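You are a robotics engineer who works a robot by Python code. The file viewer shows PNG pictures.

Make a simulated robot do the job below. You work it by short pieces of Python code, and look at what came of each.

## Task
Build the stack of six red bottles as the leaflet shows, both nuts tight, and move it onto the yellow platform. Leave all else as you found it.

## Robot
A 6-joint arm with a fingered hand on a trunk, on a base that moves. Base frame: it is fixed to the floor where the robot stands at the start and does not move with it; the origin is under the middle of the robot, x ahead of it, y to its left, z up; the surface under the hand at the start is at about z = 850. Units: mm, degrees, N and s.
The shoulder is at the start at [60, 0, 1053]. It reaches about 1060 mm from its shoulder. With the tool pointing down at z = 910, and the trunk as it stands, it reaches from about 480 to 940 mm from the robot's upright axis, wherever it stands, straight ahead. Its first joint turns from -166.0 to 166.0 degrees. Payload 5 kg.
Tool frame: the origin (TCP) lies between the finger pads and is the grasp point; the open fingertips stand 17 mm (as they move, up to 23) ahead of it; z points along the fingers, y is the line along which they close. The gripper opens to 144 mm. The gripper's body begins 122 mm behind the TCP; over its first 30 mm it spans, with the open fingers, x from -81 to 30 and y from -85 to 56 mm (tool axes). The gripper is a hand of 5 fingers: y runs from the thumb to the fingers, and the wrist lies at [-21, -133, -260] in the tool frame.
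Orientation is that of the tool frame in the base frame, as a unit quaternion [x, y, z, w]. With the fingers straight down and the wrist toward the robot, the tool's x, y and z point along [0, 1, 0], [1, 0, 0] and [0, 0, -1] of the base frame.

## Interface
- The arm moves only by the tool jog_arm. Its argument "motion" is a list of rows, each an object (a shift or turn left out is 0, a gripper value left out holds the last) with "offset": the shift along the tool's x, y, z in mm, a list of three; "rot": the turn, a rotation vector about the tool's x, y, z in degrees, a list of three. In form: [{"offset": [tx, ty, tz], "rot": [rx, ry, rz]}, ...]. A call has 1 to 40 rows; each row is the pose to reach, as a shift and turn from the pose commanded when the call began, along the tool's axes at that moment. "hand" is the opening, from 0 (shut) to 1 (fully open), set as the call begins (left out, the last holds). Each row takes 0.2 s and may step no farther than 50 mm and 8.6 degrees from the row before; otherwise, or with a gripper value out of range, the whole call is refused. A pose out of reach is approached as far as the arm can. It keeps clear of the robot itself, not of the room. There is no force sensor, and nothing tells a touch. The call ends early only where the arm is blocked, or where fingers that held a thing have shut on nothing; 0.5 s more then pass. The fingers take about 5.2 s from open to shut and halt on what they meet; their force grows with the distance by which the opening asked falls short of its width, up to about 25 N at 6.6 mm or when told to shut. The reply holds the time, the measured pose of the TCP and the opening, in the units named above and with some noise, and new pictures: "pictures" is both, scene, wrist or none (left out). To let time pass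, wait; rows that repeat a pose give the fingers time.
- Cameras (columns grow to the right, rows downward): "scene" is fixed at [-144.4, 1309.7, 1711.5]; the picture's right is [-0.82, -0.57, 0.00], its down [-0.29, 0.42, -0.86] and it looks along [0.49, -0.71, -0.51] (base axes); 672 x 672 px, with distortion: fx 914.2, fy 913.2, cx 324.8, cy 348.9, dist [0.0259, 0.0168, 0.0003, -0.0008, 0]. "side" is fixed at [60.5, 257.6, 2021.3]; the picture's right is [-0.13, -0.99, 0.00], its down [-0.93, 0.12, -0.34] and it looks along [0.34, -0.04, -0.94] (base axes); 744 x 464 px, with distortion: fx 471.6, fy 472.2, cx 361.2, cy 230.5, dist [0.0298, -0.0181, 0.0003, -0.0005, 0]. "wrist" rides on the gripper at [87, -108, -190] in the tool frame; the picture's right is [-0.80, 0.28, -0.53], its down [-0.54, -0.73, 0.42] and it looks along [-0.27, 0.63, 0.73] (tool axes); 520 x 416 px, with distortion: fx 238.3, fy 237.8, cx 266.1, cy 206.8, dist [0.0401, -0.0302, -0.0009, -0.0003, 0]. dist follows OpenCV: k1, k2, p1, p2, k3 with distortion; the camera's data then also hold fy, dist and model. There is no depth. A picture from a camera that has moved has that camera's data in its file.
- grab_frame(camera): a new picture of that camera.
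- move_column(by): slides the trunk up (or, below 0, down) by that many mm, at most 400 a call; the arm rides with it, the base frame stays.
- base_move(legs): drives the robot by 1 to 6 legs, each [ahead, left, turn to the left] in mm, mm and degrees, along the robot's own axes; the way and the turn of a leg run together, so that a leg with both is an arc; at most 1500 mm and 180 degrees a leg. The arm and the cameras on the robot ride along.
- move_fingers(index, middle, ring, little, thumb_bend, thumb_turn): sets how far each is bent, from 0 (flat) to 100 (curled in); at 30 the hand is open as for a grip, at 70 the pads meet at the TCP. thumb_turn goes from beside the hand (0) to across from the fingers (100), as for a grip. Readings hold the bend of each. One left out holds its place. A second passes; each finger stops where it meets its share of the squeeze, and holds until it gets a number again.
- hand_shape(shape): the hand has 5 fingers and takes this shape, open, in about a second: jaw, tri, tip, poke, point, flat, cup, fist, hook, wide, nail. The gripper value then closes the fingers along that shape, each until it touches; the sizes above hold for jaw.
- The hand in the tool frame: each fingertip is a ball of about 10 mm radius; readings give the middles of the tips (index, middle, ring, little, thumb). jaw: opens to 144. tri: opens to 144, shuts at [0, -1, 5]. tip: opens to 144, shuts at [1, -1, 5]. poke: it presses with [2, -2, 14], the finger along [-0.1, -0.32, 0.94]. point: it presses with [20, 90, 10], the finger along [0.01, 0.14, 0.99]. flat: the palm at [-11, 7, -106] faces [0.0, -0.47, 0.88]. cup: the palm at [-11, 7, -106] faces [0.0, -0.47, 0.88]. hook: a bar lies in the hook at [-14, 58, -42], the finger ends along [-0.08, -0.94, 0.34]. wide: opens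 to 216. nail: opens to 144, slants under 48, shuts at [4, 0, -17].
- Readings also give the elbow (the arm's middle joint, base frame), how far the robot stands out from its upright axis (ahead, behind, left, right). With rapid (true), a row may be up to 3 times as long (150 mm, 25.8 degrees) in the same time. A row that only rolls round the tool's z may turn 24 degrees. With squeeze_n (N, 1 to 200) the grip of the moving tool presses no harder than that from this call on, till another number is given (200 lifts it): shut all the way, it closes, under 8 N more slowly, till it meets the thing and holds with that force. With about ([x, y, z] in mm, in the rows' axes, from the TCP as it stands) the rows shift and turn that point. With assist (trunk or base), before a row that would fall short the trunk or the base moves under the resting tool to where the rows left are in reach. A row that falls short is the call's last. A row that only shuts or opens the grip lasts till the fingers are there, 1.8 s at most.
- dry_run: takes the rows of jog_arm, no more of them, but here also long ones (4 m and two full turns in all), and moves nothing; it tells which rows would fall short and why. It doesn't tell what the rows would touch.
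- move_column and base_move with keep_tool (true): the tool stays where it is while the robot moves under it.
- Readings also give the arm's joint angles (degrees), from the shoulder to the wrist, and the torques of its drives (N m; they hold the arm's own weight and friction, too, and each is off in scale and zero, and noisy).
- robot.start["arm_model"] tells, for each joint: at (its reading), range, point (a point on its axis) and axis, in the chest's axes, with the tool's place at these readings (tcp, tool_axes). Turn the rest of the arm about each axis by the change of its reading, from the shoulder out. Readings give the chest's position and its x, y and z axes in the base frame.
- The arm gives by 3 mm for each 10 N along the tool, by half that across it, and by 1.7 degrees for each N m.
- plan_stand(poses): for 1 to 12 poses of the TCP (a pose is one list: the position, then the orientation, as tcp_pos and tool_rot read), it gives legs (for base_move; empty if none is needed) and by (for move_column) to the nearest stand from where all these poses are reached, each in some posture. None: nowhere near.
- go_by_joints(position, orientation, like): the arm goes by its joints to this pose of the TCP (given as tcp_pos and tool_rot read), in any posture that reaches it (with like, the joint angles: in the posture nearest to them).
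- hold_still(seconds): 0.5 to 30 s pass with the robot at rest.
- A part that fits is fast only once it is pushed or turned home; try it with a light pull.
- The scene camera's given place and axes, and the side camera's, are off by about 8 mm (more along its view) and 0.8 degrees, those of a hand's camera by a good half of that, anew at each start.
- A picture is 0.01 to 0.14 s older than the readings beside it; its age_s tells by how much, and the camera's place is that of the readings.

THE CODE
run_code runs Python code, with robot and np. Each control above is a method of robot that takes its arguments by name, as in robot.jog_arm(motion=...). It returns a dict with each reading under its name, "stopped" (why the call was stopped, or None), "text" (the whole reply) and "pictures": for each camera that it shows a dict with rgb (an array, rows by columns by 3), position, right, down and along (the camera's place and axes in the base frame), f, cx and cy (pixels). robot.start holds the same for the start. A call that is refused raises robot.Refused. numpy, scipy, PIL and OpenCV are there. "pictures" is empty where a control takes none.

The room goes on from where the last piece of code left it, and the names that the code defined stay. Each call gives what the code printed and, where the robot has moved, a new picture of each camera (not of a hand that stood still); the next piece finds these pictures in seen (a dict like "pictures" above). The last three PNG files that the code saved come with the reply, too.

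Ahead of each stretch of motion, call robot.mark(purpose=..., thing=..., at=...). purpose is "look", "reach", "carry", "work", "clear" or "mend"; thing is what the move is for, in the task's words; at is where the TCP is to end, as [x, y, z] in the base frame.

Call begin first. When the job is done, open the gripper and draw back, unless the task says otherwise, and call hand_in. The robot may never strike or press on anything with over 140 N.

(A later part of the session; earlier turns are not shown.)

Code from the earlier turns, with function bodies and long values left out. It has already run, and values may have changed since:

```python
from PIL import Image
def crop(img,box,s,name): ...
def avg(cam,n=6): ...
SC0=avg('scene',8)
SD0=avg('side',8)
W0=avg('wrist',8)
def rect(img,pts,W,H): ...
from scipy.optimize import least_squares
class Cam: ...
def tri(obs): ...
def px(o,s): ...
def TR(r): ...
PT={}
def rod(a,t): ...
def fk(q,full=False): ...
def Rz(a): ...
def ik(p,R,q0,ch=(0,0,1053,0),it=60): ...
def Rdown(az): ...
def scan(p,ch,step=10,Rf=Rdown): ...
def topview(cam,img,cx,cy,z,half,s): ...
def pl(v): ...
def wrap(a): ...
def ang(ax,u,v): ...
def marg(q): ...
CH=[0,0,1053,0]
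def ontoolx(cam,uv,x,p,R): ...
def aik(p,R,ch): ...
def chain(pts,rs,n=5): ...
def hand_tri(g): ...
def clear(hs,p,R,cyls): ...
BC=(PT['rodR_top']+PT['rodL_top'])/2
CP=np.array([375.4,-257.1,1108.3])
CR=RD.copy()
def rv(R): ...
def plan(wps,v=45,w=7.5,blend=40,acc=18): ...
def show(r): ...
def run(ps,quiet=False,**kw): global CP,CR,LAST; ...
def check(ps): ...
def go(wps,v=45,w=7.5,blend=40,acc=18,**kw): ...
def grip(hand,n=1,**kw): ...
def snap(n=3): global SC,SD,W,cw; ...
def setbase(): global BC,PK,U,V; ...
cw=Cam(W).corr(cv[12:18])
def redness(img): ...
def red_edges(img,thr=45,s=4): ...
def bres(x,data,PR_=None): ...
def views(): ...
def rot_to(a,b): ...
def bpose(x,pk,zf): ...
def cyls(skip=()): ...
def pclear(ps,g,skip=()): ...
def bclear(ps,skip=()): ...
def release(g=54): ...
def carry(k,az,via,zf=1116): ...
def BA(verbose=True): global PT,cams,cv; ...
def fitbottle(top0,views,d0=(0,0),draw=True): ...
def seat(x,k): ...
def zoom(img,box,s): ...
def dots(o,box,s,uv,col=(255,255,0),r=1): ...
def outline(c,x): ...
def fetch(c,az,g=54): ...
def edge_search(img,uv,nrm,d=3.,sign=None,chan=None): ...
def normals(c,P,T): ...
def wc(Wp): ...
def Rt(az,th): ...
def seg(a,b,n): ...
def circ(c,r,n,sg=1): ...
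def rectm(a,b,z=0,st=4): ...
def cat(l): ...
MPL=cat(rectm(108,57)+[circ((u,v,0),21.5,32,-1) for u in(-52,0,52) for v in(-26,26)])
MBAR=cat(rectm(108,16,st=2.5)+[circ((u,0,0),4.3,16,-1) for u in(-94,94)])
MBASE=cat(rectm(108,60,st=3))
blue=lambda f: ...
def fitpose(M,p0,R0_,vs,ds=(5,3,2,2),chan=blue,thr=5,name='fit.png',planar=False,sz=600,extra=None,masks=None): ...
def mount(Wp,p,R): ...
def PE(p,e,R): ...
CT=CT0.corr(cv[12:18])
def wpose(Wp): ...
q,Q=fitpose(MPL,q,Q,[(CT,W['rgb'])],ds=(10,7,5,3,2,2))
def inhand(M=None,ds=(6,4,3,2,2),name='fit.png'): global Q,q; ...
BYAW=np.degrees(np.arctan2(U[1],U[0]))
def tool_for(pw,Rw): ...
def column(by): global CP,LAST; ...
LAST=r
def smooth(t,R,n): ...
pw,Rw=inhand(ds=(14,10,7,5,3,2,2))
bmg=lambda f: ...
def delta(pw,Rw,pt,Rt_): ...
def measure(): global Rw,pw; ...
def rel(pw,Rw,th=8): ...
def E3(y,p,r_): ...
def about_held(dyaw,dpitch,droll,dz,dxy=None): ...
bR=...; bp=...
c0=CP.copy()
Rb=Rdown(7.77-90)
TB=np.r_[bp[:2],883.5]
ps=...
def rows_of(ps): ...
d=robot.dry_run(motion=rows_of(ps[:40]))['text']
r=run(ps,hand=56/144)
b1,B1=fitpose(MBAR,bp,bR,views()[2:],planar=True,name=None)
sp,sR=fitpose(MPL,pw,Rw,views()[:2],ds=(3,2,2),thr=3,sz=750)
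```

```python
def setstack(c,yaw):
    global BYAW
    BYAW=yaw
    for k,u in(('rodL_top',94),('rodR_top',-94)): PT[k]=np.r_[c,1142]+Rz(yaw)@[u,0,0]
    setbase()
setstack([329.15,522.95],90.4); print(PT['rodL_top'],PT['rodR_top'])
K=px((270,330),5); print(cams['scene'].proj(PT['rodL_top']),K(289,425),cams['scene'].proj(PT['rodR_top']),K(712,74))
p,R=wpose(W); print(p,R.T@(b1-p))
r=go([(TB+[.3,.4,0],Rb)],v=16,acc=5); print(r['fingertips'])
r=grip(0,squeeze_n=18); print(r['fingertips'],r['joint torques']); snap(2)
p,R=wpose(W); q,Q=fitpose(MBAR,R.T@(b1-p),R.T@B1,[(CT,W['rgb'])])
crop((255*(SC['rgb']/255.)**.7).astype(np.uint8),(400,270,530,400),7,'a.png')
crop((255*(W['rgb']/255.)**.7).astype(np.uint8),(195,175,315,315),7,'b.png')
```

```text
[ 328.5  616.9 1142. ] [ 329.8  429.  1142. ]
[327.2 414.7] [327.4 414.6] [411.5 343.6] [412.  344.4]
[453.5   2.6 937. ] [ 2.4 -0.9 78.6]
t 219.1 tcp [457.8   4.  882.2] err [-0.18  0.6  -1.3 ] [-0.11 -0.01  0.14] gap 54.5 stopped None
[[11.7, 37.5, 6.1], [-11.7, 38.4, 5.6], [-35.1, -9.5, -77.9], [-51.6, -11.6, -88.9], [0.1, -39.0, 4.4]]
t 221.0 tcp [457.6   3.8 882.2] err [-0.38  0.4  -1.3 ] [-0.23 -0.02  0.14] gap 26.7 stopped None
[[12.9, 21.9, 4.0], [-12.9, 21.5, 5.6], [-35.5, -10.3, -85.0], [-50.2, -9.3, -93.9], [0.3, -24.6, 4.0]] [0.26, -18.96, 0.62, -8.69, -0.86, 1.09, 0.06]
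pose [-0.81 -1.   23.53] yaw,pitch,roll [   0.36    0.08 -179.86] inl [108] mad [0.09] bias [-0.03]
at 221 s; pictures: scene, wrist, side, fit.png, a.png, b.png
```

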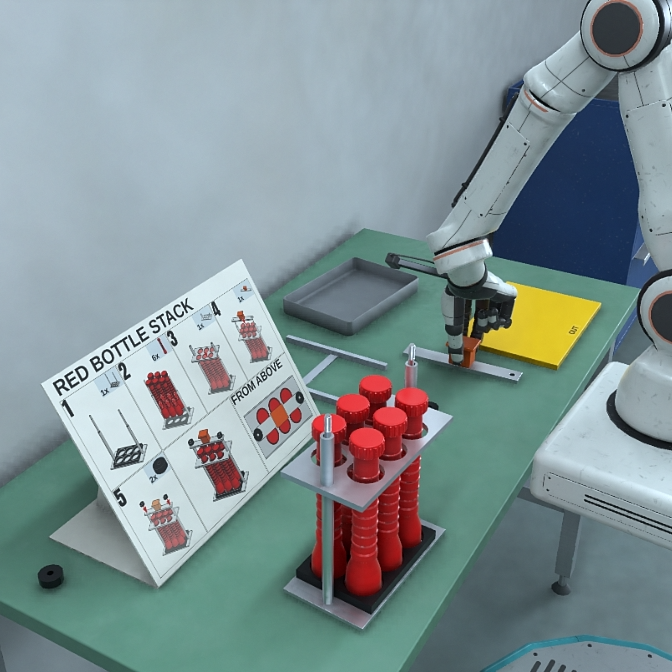

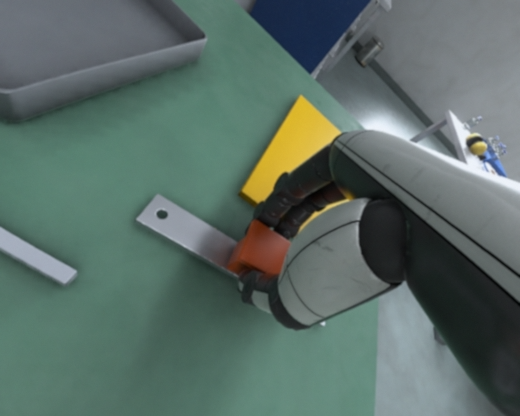

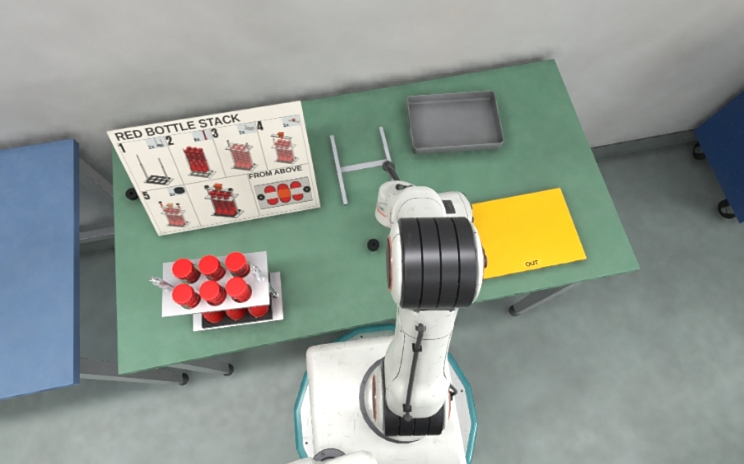

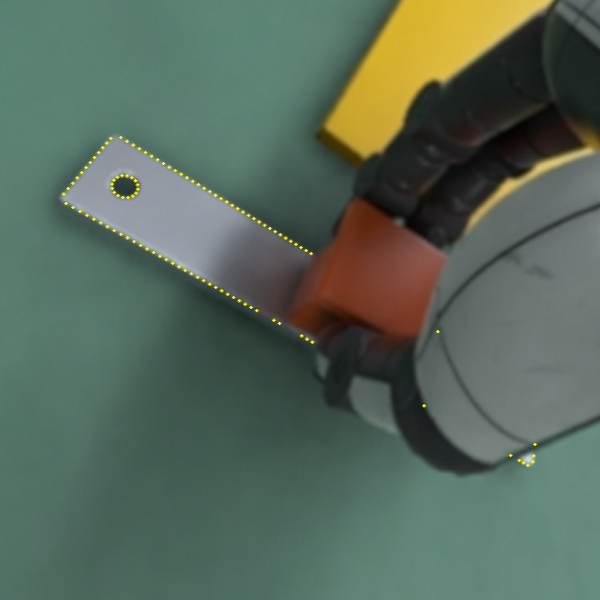

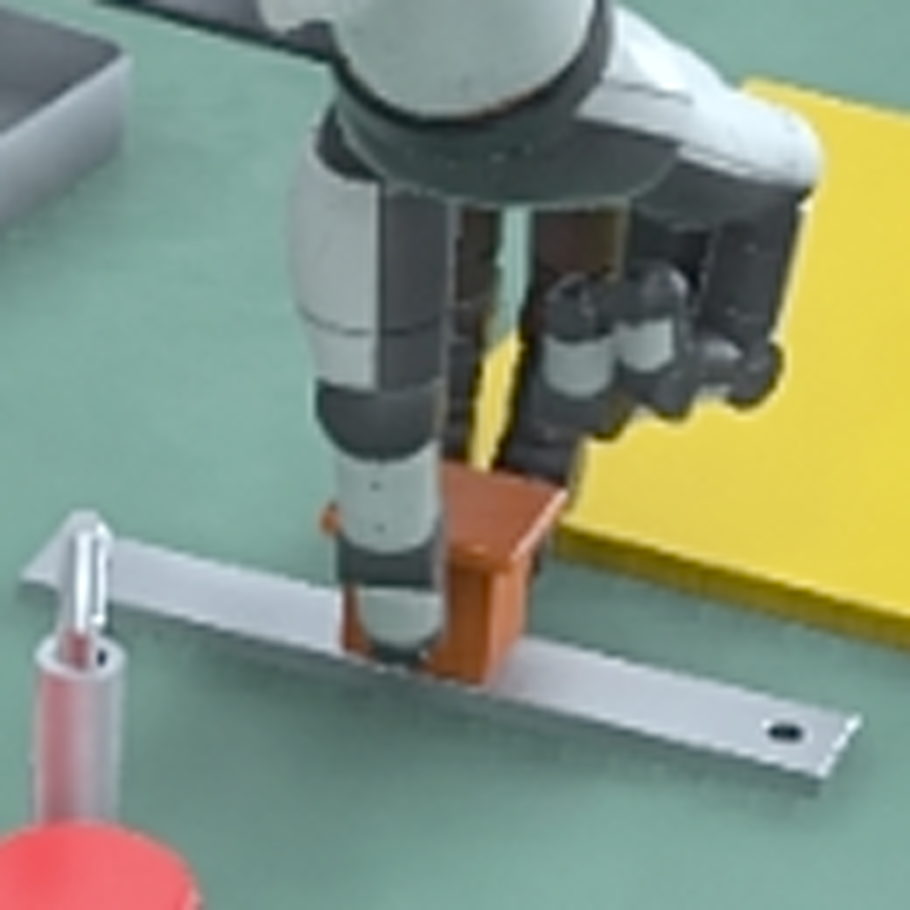

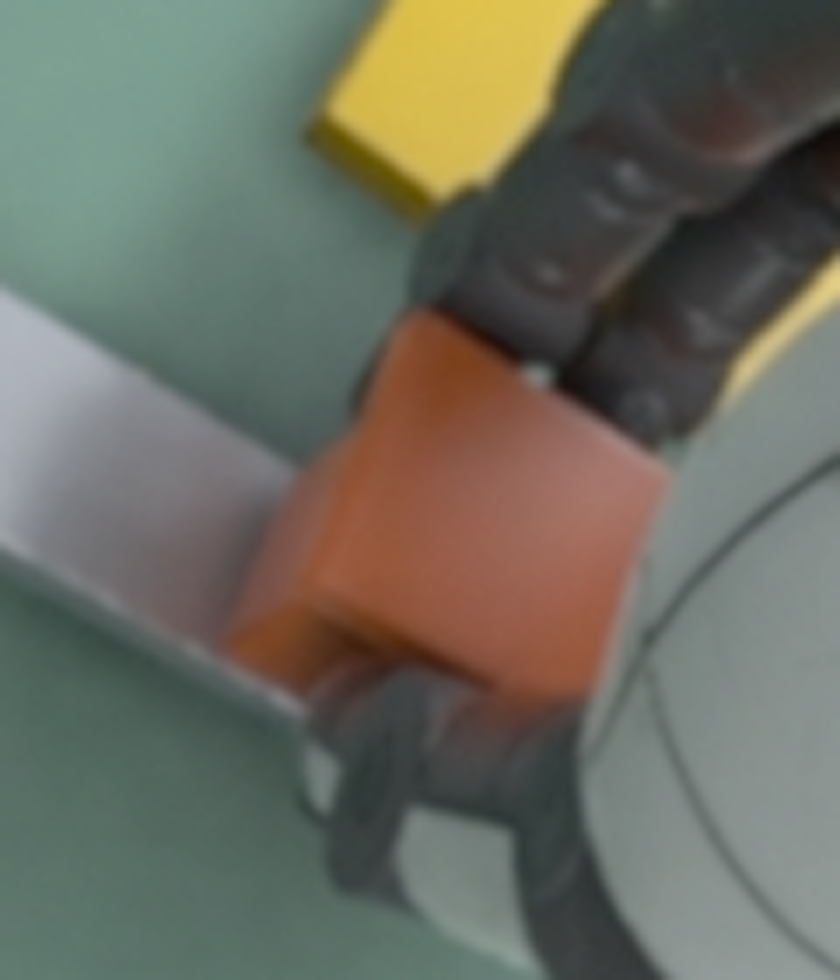

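```python
robot.mark(purpose='carry',thing='bar with the orange handle',at=[float(BC[0]),float(BC[1]),1145])
t1,R1=tool_for([BC[0],BC[1],1157],Rz(BYAW)); R1=Rdown(BYAW-90+.36)
ps=plan([([CP[0],CP[1]+5,1130],CR,110),([440,330,1225],None,100),(t1+[0,0,38],R1,25),(t1,R1)],v=38,acc=6)
print(len(ps),check(ps)); d=robot.dry_run(motion=rows_of(ps[:40]))['text']; assert d.startswith('every row'),d
print([p for p,R in ps[-14:]])
r=run(ps); print(r['fingertips'])
def measure_bar():
    global pw,Rw
    snap(3); a,A_=inhand(MBAR,ds=(6,4,3,2,2),name=None); rel(a,A_)
    pw,Rw=fitpose(MBAR,a,A_,views()[:2],ds=(4,3,2,2),thr=3,sz=750); rel(pw,Rw)
measure_bar()
crop(W['rgb'],(90,150,300,360),5,'b.png')
```

```text
28 10.699816966297988
[array([ 446.2,  218.5, 1192.1]), array([ 443.8,  254. , 1202.2]), array([ 438.4,  289.6, 1210.6]), array([ 429.8,  325. , 1216.8]), array([ 418. ,  359.7, 1220.7]), array([ 403.1,  393.5, 1222.3]), array([ 385.5,  426. , 1221.8]), array([ 367.5,  457.8, 1220.7]), array([ 351.8,  485.5, 1219.8]), array([ 338.9,  508.2, 1218.6]), array([ 330.8,  522.5, 1207.8]), array([ 330.1,  523.8, 1193.2]), array([ 330.1,  523.8, 1184.1]), array([ 330.1,  523.8, 1180.5])]
t 227.6 tcp [ 328.9  524.5 1179. ] err [-1.18  0.7  -1.53] [-0.08 -0.08 -0.11] gap 25.6 stopped None
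[[11.7, 21.4, 6.2], [-12.3, 21.8, 5.9], [-35.2, -7.2, -92.3], [-52.2, -8.5, -99.8], [0.3, -24.6, 4.0]]
pose [ 3.97 -0.88 31.  ] yaw,pitch,roll [  5.65  -9.34 158.02] inl [76] mad [0.43] bias [0.04]
  world [ 328.46  529.8  1148.93] [ 85.08   9.44 -22.1 ] tcp err [-0.74  2.1  -0.59]
  rods in part frame [-7.2  4.1 17.7] [ -3.9  -0.5 -17.3]
pose [ 329.4   534.81 1153.41] yaw,pitch,roll [ 88.32   6.63 -14.03] inl [78, 66] mad [0.57, 0.42] bias [ 0.07 -0.01]
  rods in part frame [-11.2   3.7   7. ] [ -9.8   2.3 -15.7]
at 228 s; pictures: scene, wrist, side, fit.png, b.png
```

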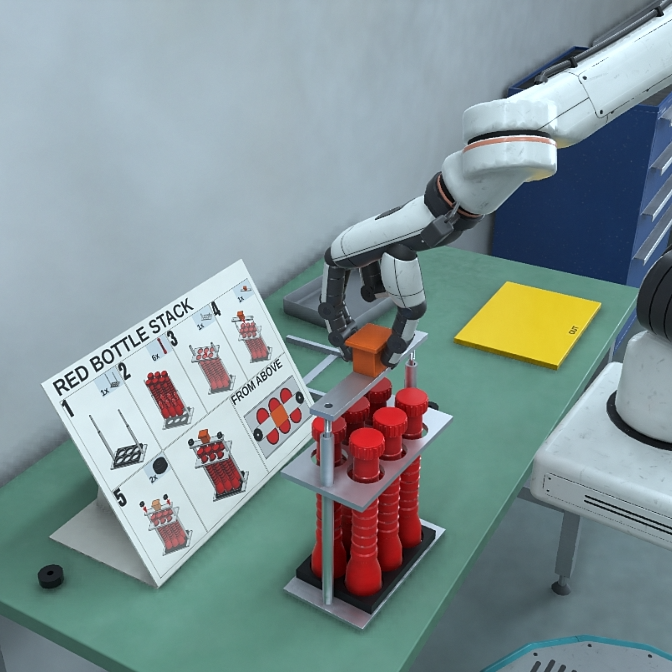

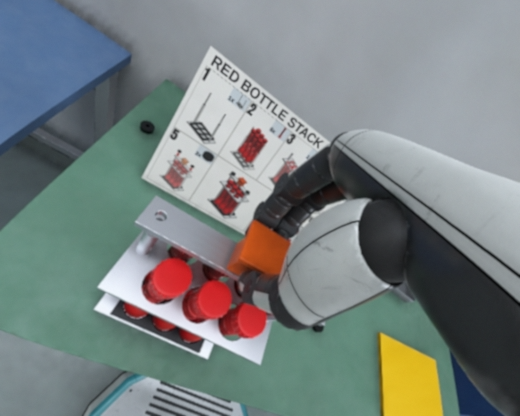

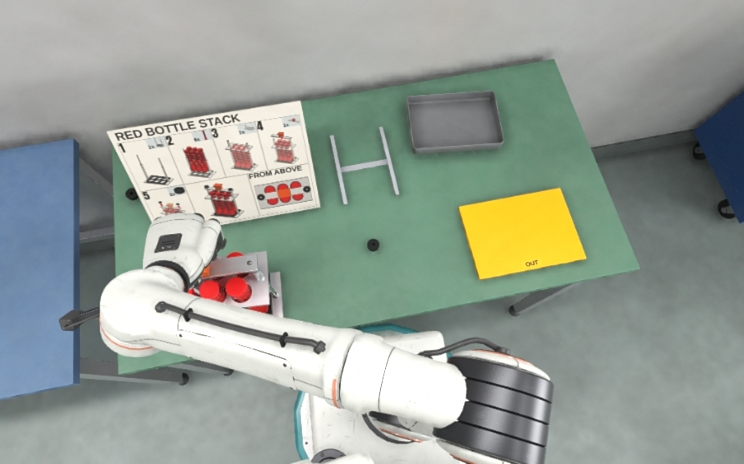

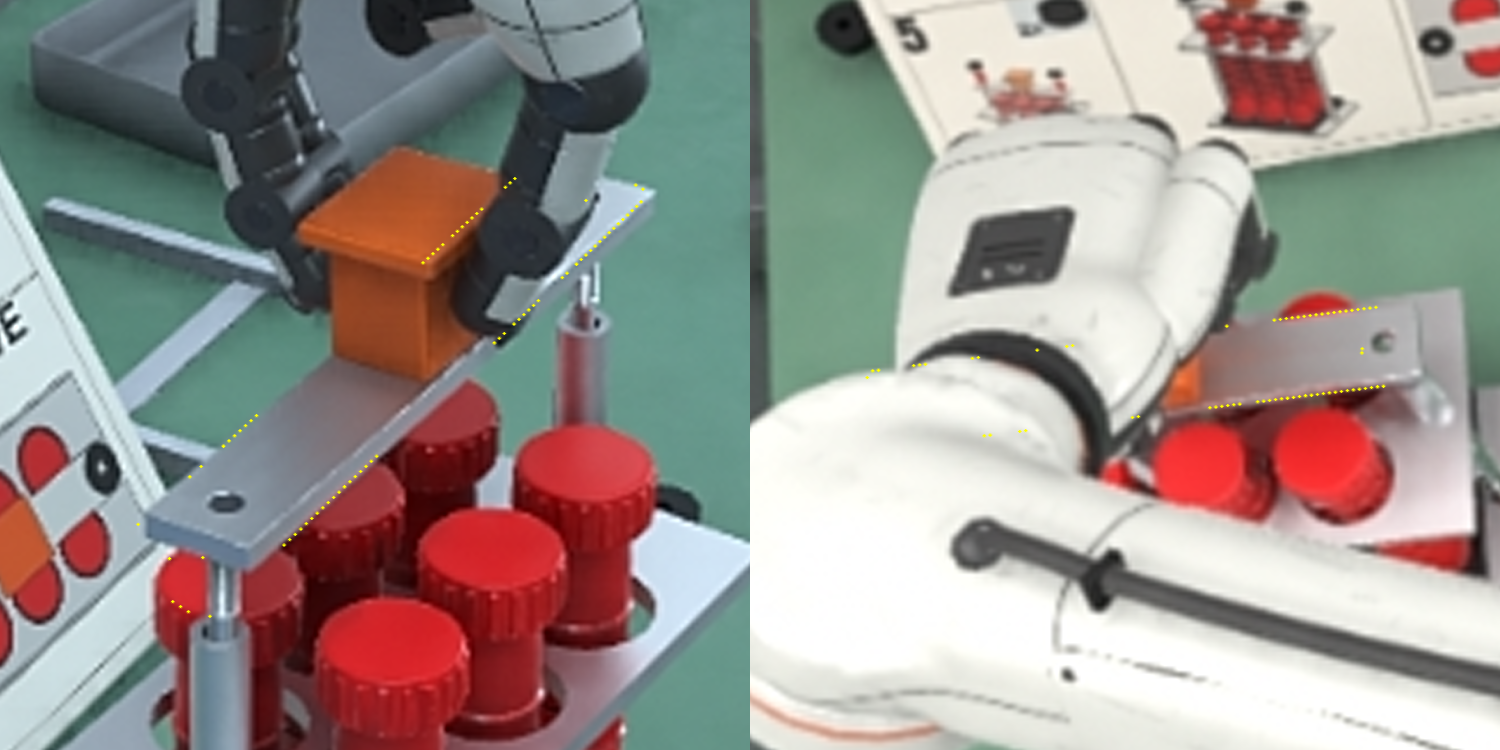

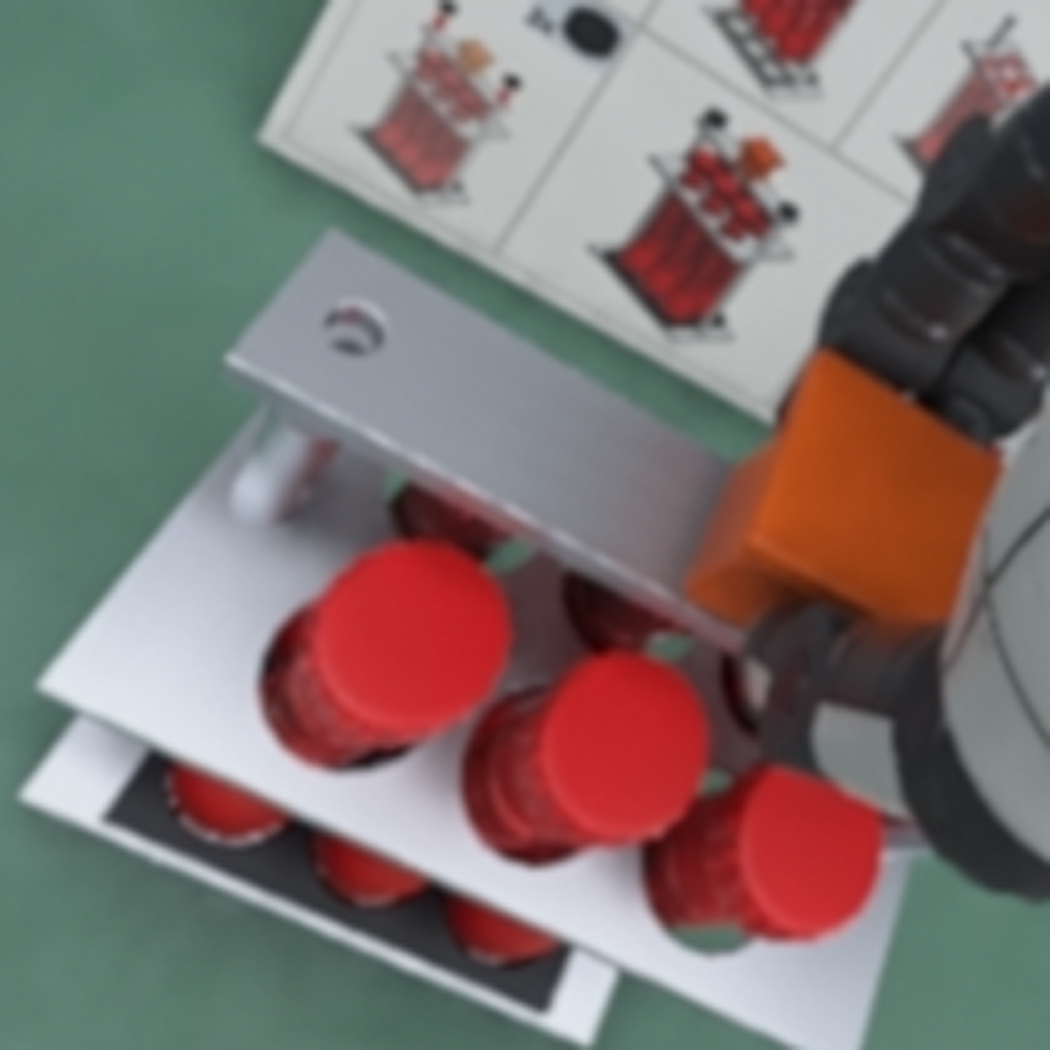

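```python
def barzoom():
    Image.fromarray(np.vstack([np.hstack([zoom(SC['rgb'],(305,390,355,440),14),zoom(SC['rgb'],(390,320,440,370),14)]),np.hstack([zoom(SD['rgb'],(225,245,275,295),14),zoom(W['rgb'],(130,190,180,240),14)])])).save('a.png')
barzoom()
```

```text
at 228 s; pictures: a.png
```

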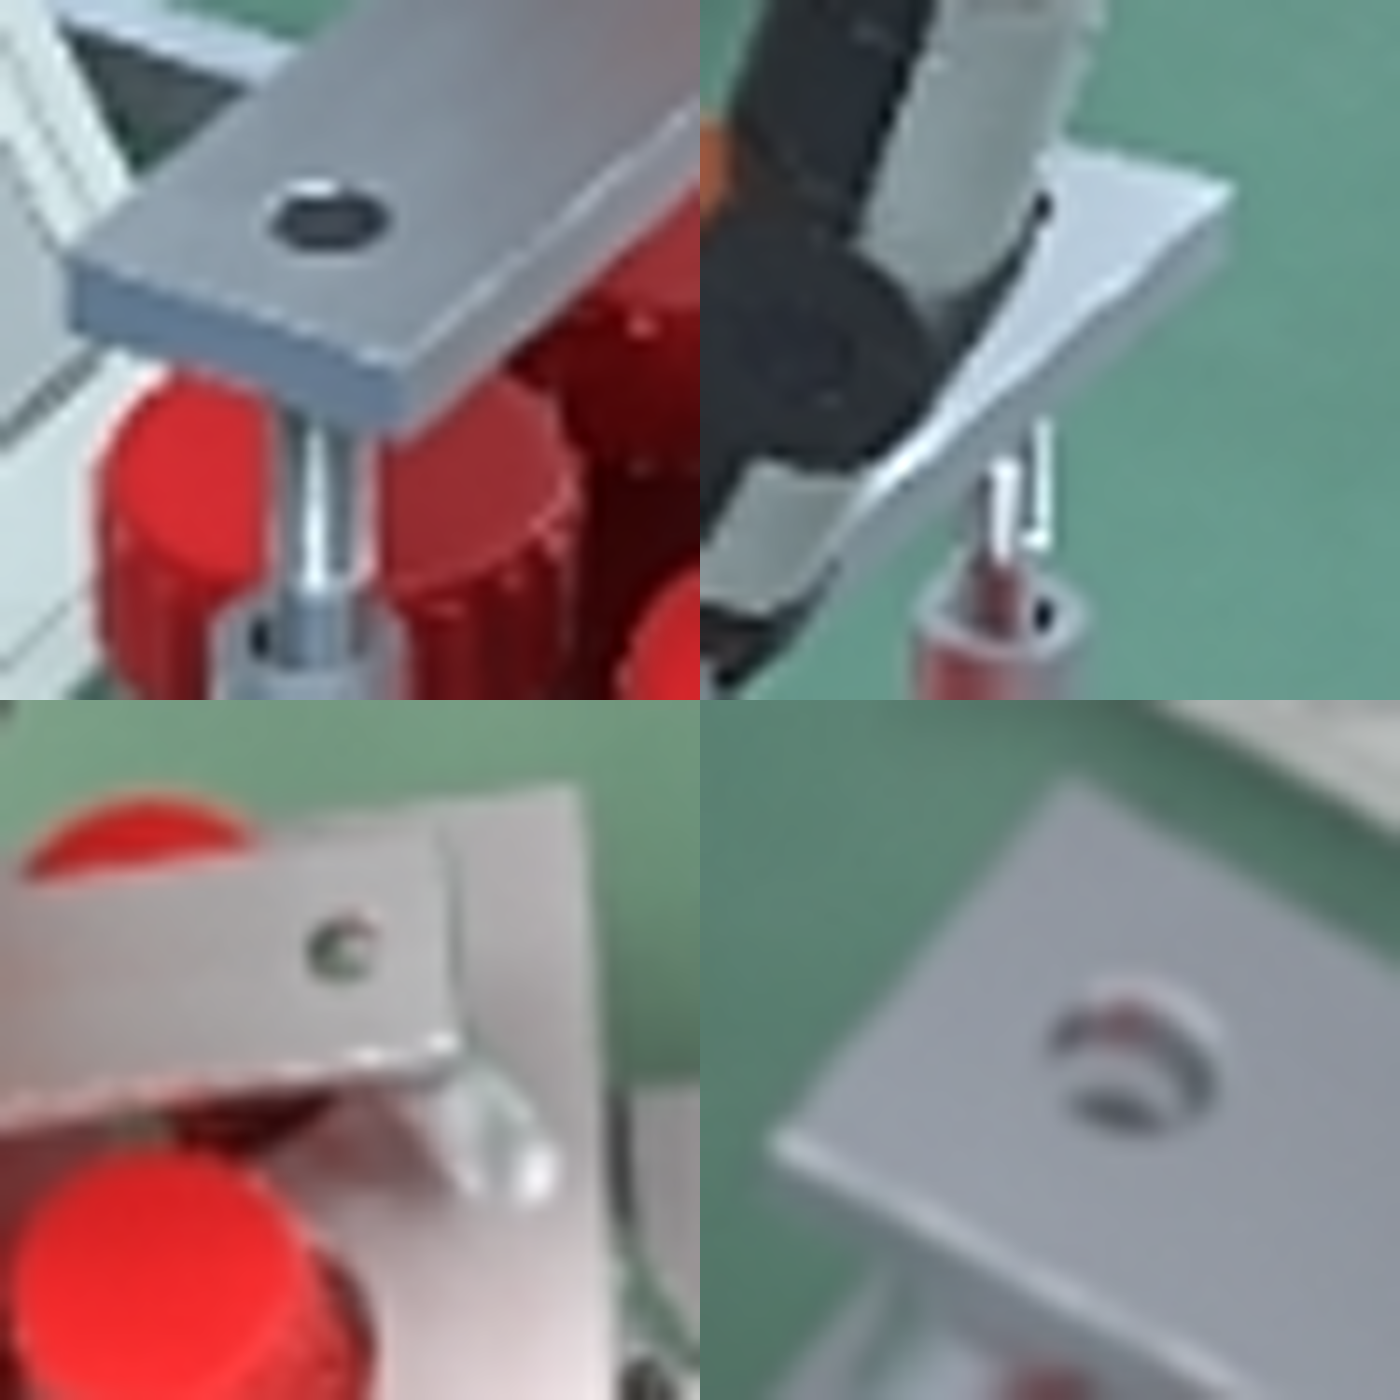

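```python
import inspect
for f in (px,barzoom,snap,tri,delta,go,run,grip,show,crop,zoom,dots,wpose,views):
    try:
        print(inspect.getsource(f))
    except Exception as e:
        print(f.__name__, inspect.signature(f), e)
print(CP,CR)
print(PT)
```

```text
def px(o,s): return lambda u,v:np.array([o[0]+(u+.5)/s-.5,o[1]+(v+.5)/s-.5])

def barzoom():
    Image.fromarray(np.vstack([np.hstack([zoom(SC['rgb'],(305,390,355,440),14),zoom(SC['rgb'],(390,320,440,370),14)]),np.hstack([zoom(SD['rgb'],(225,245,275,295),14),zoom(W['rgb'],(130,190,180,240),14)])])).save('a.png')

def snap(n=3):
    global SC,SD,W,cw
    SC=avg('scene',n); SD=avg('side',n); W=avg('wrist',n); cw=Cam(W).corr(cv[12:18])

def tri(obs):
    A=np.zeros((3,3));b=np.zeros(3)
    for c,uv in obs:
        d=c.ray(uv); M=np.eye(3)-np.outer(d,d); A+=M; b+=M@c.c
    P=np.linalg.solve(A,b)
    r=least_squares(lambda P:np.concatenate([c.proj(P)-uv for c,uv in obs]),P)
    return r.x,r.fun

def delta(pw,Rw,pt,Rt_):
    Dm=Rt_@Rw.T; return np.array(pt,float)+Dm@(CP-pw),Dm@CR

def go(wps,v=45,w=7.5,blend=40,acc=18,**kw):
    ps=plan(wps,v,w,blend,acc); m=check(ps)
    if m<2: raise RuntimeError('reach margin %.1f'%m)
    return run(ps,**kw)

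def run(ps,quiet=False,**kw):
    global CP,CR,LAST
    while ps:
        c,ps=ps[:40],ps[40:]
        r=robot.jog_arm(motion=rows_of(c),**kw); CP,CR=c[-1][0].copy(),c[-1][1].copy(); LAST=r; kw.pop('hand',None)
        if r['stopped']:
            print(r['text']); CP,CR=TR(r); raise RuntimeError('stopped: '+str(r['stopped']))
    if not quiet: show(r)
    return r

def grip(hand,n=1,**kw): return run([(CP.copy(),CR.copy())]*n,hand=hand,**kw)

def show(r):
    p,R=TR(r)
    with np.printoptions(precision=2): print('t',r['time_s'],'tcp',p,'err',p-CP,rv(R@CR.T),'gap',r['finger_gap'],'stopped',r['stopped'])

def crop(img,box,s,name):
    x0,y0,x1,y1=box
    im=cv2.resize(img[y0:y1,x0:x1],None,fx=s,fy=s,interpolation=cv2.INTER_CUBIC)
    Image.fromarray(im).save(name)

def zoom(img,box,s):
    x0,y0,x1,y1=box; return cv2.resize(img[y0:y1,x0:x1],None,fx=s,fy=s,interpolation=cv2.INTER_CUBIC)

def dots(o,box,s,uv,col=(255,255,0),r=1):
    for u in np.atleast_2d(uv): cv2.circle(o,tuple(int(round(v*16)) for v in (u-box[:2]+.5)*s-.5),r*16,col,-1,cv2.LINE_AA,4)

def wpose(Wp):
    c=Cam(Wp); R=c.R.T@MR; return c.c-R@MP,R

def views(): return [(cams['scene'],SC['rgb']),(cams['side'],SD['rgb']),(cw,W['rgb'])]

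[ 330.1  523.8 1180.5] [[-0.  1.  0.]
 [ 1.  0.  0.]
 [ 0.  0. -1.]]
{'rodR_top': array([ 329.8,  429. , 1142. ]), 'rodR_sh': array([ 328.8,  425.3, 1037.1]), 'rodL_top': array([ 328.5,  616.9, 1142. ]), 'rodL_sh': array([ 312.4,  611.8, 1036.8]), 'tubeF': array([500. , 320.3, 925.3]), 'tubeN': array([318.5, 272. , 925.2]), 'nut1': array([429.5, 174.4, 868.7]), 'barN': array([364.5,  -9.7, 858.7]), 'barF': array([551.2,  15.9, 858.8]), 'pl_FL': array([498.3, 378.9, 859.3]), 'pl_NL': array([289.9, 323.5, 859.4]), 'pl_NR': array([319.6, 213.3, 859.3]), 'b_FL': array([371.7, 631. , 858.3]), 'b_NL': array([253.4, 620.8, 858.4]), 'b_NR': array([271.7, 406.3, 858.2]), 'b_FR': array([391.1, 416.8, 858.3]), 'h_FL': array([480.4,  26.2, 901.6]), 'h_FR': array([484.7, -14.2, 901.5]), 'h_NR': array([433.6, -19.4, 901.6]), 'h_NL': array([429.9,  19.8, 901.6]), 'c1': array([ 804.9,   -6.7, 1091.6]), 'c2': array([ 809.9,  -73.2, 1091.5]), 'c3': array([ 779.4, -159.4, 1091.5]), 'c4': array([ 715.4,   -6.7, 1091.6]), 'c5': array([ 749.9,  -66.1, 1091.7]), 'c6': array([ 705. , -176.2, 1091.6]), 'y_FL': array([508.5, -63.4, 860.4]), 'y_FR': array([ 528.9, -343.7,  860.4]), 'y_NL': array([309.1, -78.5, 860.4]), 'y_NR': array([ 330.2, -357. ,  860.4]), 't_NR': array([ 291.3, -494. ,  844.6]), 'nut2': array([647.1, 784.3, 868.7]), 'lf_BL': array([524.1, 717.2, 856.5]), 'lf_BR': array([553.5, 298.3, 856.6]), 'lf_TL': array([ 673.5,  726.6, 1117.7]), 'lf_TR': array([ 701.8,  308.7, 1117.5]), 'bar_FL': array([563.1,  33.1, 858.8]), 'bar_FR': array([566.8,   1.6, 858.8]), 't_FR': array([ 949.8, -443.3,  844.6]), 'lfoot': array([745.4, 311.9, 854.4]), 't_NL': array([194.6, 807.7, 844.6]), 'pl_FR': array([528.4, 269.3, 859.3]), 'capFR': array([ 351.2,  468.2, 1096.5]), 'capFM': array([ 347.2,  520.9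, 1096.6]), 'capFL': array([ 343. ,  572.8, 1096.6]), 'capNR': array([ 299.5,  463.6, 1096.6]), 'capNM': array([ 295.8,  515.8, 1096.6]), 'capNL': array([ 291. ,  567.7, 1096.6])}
at 228 s; pictures: none, as the robot has not moved
```

```python
cs,cd=cams['scene'],cams['side']
obs=[(cs,px((305,390),14)(331,220),(94,0,0)),(cs,px((305,390),14)(64,258),(108,-16,0)),(cs,px((305,390),14)(402,367),(108,16,0)),
     (cs,px((390,320),14)(535,187),(-108,16,0)),
     (cd,px((225,245),14)(343,248),(-94,0,0)),(cd,px((225,245),14)(438,125),(-108,-16,0)),(cd,px((225,245),14)(459,348),(-108,16,0))]
def fitbar(obs,p0,yaw0,free=(0,1,2,3)):
    def f(x):
        R=Rz(x[3])@rod([0,x[4],0])@rod([x[5],0,0])
        return np.concatenate([c.proj(x[:3]+R@np.array(m,float))-uv for c,uv,m in obs]+[[x[4]/1.0*0.3,x[5]/1.0*0.3,(x[2]-p0[2])*0.2]])
    r=least_squares(f,np.r_[p0,yaw0,0,0]); x=r.x
    R=Rz(x[3])@rod([0,x[4],0])@rod([x[5],0,0])
    with np.printoptions(precision=2,suppress=True):
        print(x,r.fun); print('L',x[:3]+R@[94,0,0],'R',x[:3]+R@[-94,0,0])
    return x[:3],R
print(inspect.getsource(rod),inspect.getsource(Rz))
pb,Rb=fitbar(obs,np.array([329,523,1156.]),90.4)
for k in ('rodL_top','rodR_top'): print(k,PT[k],cs.proj(PT[k]),cd.proj(PT[k]))
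```

```text
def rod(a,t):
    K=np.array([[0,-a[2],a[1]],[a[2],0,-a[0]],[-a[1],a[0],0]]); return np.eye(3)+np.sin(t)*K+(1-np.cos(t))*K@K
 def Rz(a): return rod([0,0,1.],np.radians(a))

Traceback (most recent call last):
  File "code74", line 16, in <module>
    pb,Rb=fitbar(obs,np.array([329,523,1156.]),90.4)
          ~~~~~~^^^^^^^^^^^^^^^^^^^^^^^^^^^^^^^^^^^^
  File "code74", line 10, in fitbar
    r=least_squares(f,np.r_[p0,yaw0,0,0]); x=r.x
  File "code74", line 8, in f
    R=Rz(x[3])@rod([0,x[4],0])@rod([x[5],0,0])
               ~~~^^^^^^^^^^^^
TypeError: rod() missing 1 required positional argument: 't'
at 228 s; pictures: none, as the robot has not moved
```

```python
def Rypr(y,p,r): return Rz(y)@rod([0,1.,0],np.radians(p))@rod([1.,0,0],np.radians(r))
def fitbar(obs,p0,yaw0):
    def f(x):
        R=Rypr(*x[3:6])
        return np.concatenate([c.proj(x[:3]+R@np.array(m,float))-uv for c,uv,m in obs]+[[x[4]/1.0*0.3,x[5]/1.0*0.3,(x[2]-p0[2])*0.2]])
    r=least_squares(f,np.r_[p0,yaw0,0,0]); x=r.x
    R=Rypr(*x[3:6])
    with np.printoptions(precision=2,suppress=True):
        print(x,r.fun); print('L',x[:3]+R@[94,0,0],'R',x[:3]+R@[-94,0,0])
    return x[:3],R
pb,Rb=fitbar(obs,np.array([329,523,1156.]),90.4)
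for k in ('rodL_top','rodR_top'): print(k,PT[k],cs.proj(PT[k]),cd.proj(PT[k]))
def barover(pb,Rb,name='a.png',boxes=None):
    bx=boxes or [(cs,SC,(305,390,355,440)),(cs,SC,(390,320,440,370)),(cd,SD,(225,245,275,295)),(cd,SD,(130,255,180,305))]
    P=[]
    t=np.linspace(0,2*np.pi,24,endpoint=False)
    for s in(-1,1): P+= [[s*94+6*np.cos(a),6*np.sin(a),0] for a in t]
    for z in (0,-8):
        for x in np.linspace(-108,108,73): P+=[[x,16,z],[x,-16,z]]
        for y in np.linspace(-16,16,12): P+=[[108,y,z],[-108,y,z]]
    P=np.array(P)@Rb.T+pb
    Rr=np.array([PT[k]+[4.5*np.cos(a),4.5*np.sin(a),0] for k in('rodL_top','rodR_top') for a in t])
    o=[]
    for c,I,b in bx:
        im=zoom(I['rgb'],b,14).copy(); dots(im,np.array(b),14,c.proj(P)); dots(im,np.array(b),14,c.proj(Rr),(0,255,0)); o.append(im)
    Image.fromarray(np.vstack([np.hstack(o[:2]),np.hstack(o[2:])])).save(name)
barover(pb,Rb)
```

```text
[ 328.53  524.33 1155.63   91.37   -0.01    1.41] [-0.02  0.32 -0.29 -0.49  0.32  0.17 -0.2  -0.12  0.05  0.23  0.19 -0.1  -0.12  0.17 -0.    0.42 -0.07]
L [ 326.28  618.31 1155.64] R [ 330.78  430.36 1155.62]
rodL_top [ 328.5  616.9 1142. ] [327.2 414.7] [150.1 277.6]
rodR_top [ 329.8  429.  1142. ] [411.5 343.6] [251.4 264.8]
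at 228 s; pictures: a.png
```

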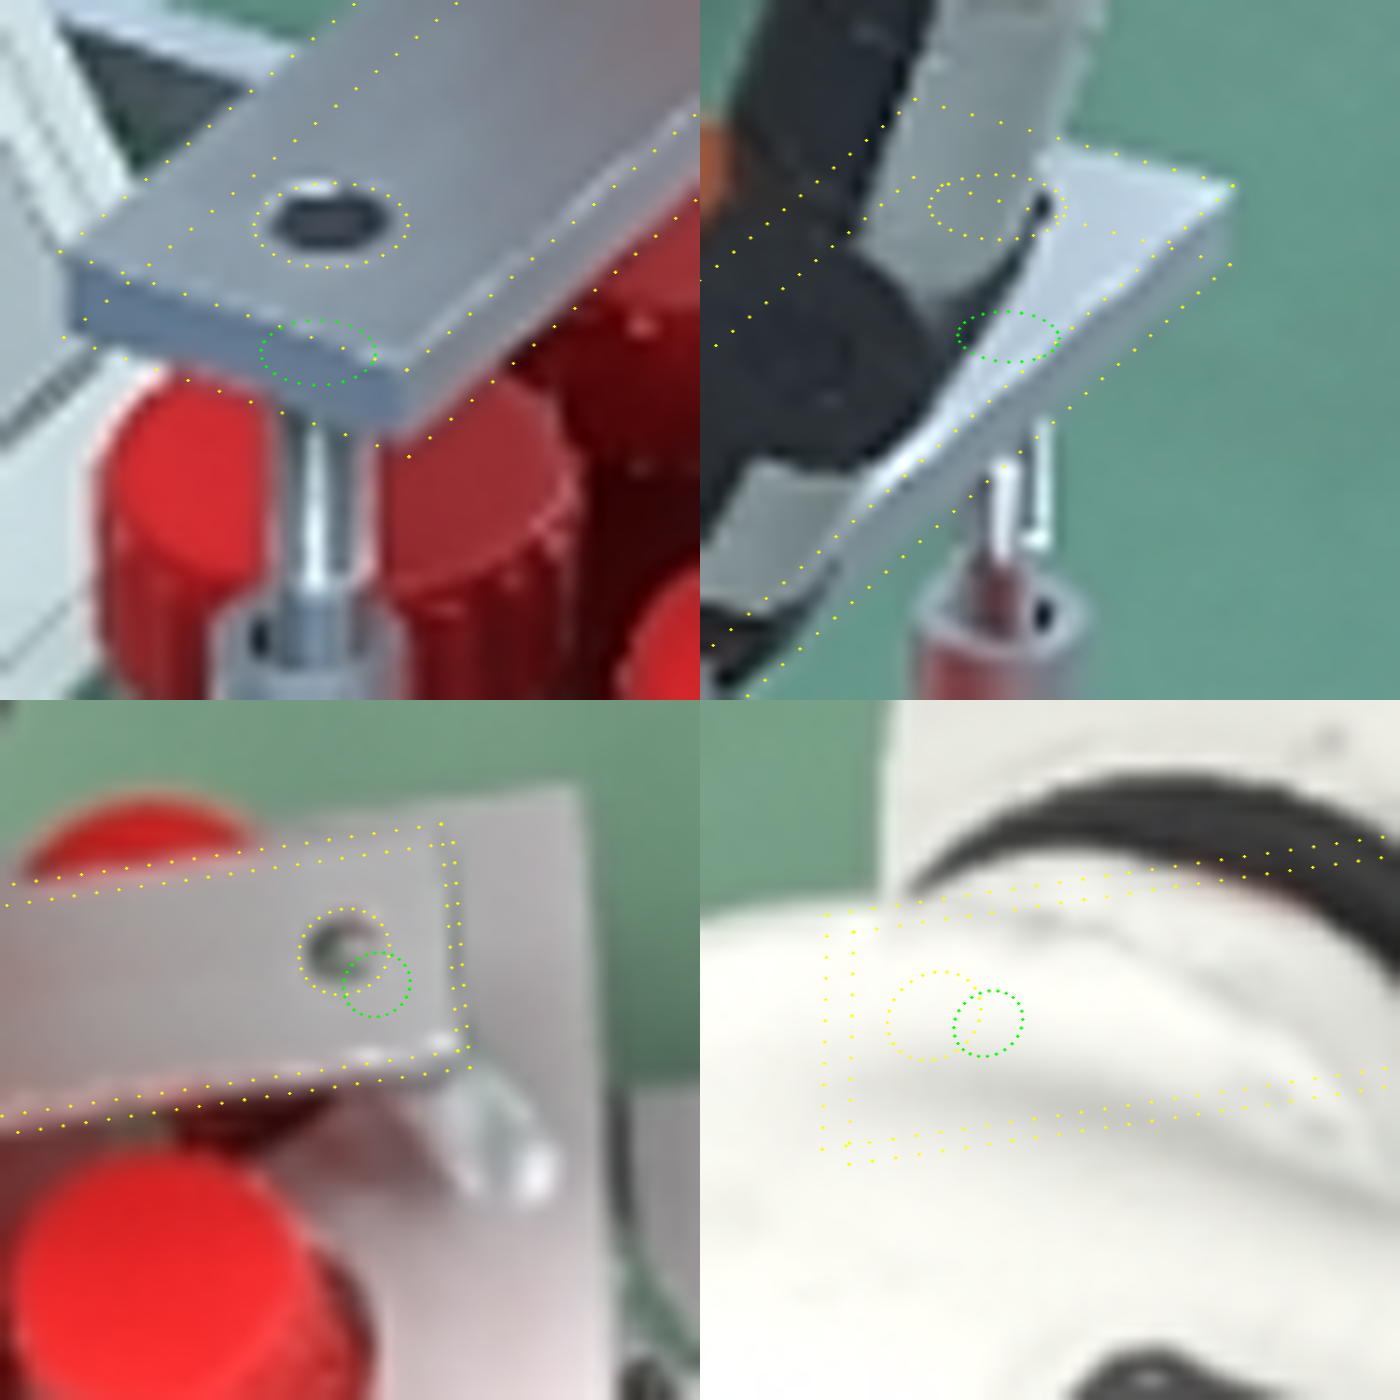

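```python
wobs=[(px((130,190),14)(435,362),(94,0,0)),(px((130,190),14)(368,75),(108,-16,0)),(px((130,190),14)(68,442),(108,16,0))]
for uv,m in wobs: print(uv, cw.proj(pb+Rb@np.array(m,float)), cw.atz(uv,1155.6), pb+Rb@np.array(m,float))
off=np.mean([cw.atz(uv,1155.6)-(pb+Rb@np.array(m,float)) for uv,m in wobs],0); off[2]=0; print(off)
b=np.array((120,180,240,300)); im=zoom(W['rgb'],b,10).copy()
t=np.linspace(0,2*np.pi,24,endpoint=False)
for z,r in ((1142,4),(1113,8),(1048,8)):
    dots(im,b,10,cw.proj(np.array([[*(PT['rodL_top'][:2]+r*np.array([np.cos(a),np.sin(a)])),z] for a in t])+off),(0,255,0))
Image.fromarray(im).save('a.png')
```

```text
[160.6 215.4] [161.1 216.1] [ 326.6  619.  1155.6] [ 326.3  618.3 1155.6]
[155.8 194.9] [156.5 195.1] [ 341.6  633.2 1155.6] [ 341.9  632.7 1155.2]
[134.4 221.1] [134.8 221.7] [ 310.4  632.5 1155.6] [ 310.   631.9 1156. ]
[0.1 0.6 0. ]
at 228 s; pictures: a.png
```

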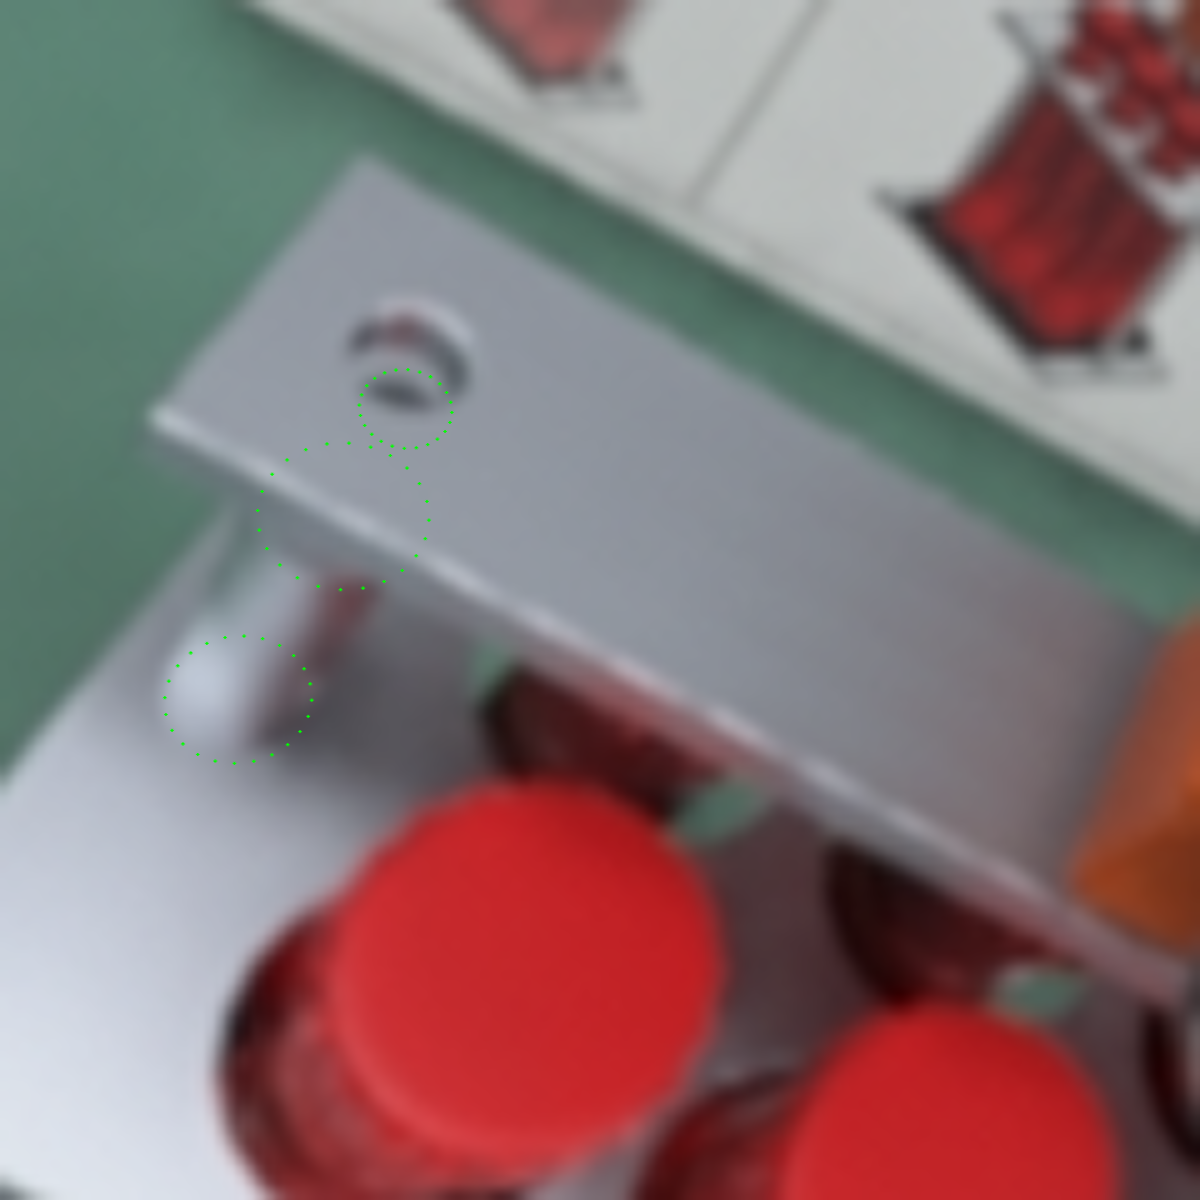

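```python
robot.mark(purpose='carry',thing='bar with the handle',at=[330.7,522.4,1144])
t_,R_=delta(pb,Rz(91.37),[329.15,522.95,1150.3],Rz(90.4))
print(t_)
run(smooth(t_,R_,4))
snap(4)
barover(np.array([329.15,522.95,1150.3]),Rypr(90.4,0,1.4),boxes=[(cs,SC,(305,390,355,440)),(cs,SC,(390,320,440,370)),(cd,SD,(225,245,275,295)),(cw,W,(130,190,180,240))])
```

```text
[ 330.7  522.4 1175.2]
t 228.6 tcp [ 331.4  521.1 1175.6] err [ 0.71 -1.29  0.4 ] [-0.16  0.   -0.11] gap 25.6 stopped None
at 229 s; pictures: scene, wrist, side, a.png
```

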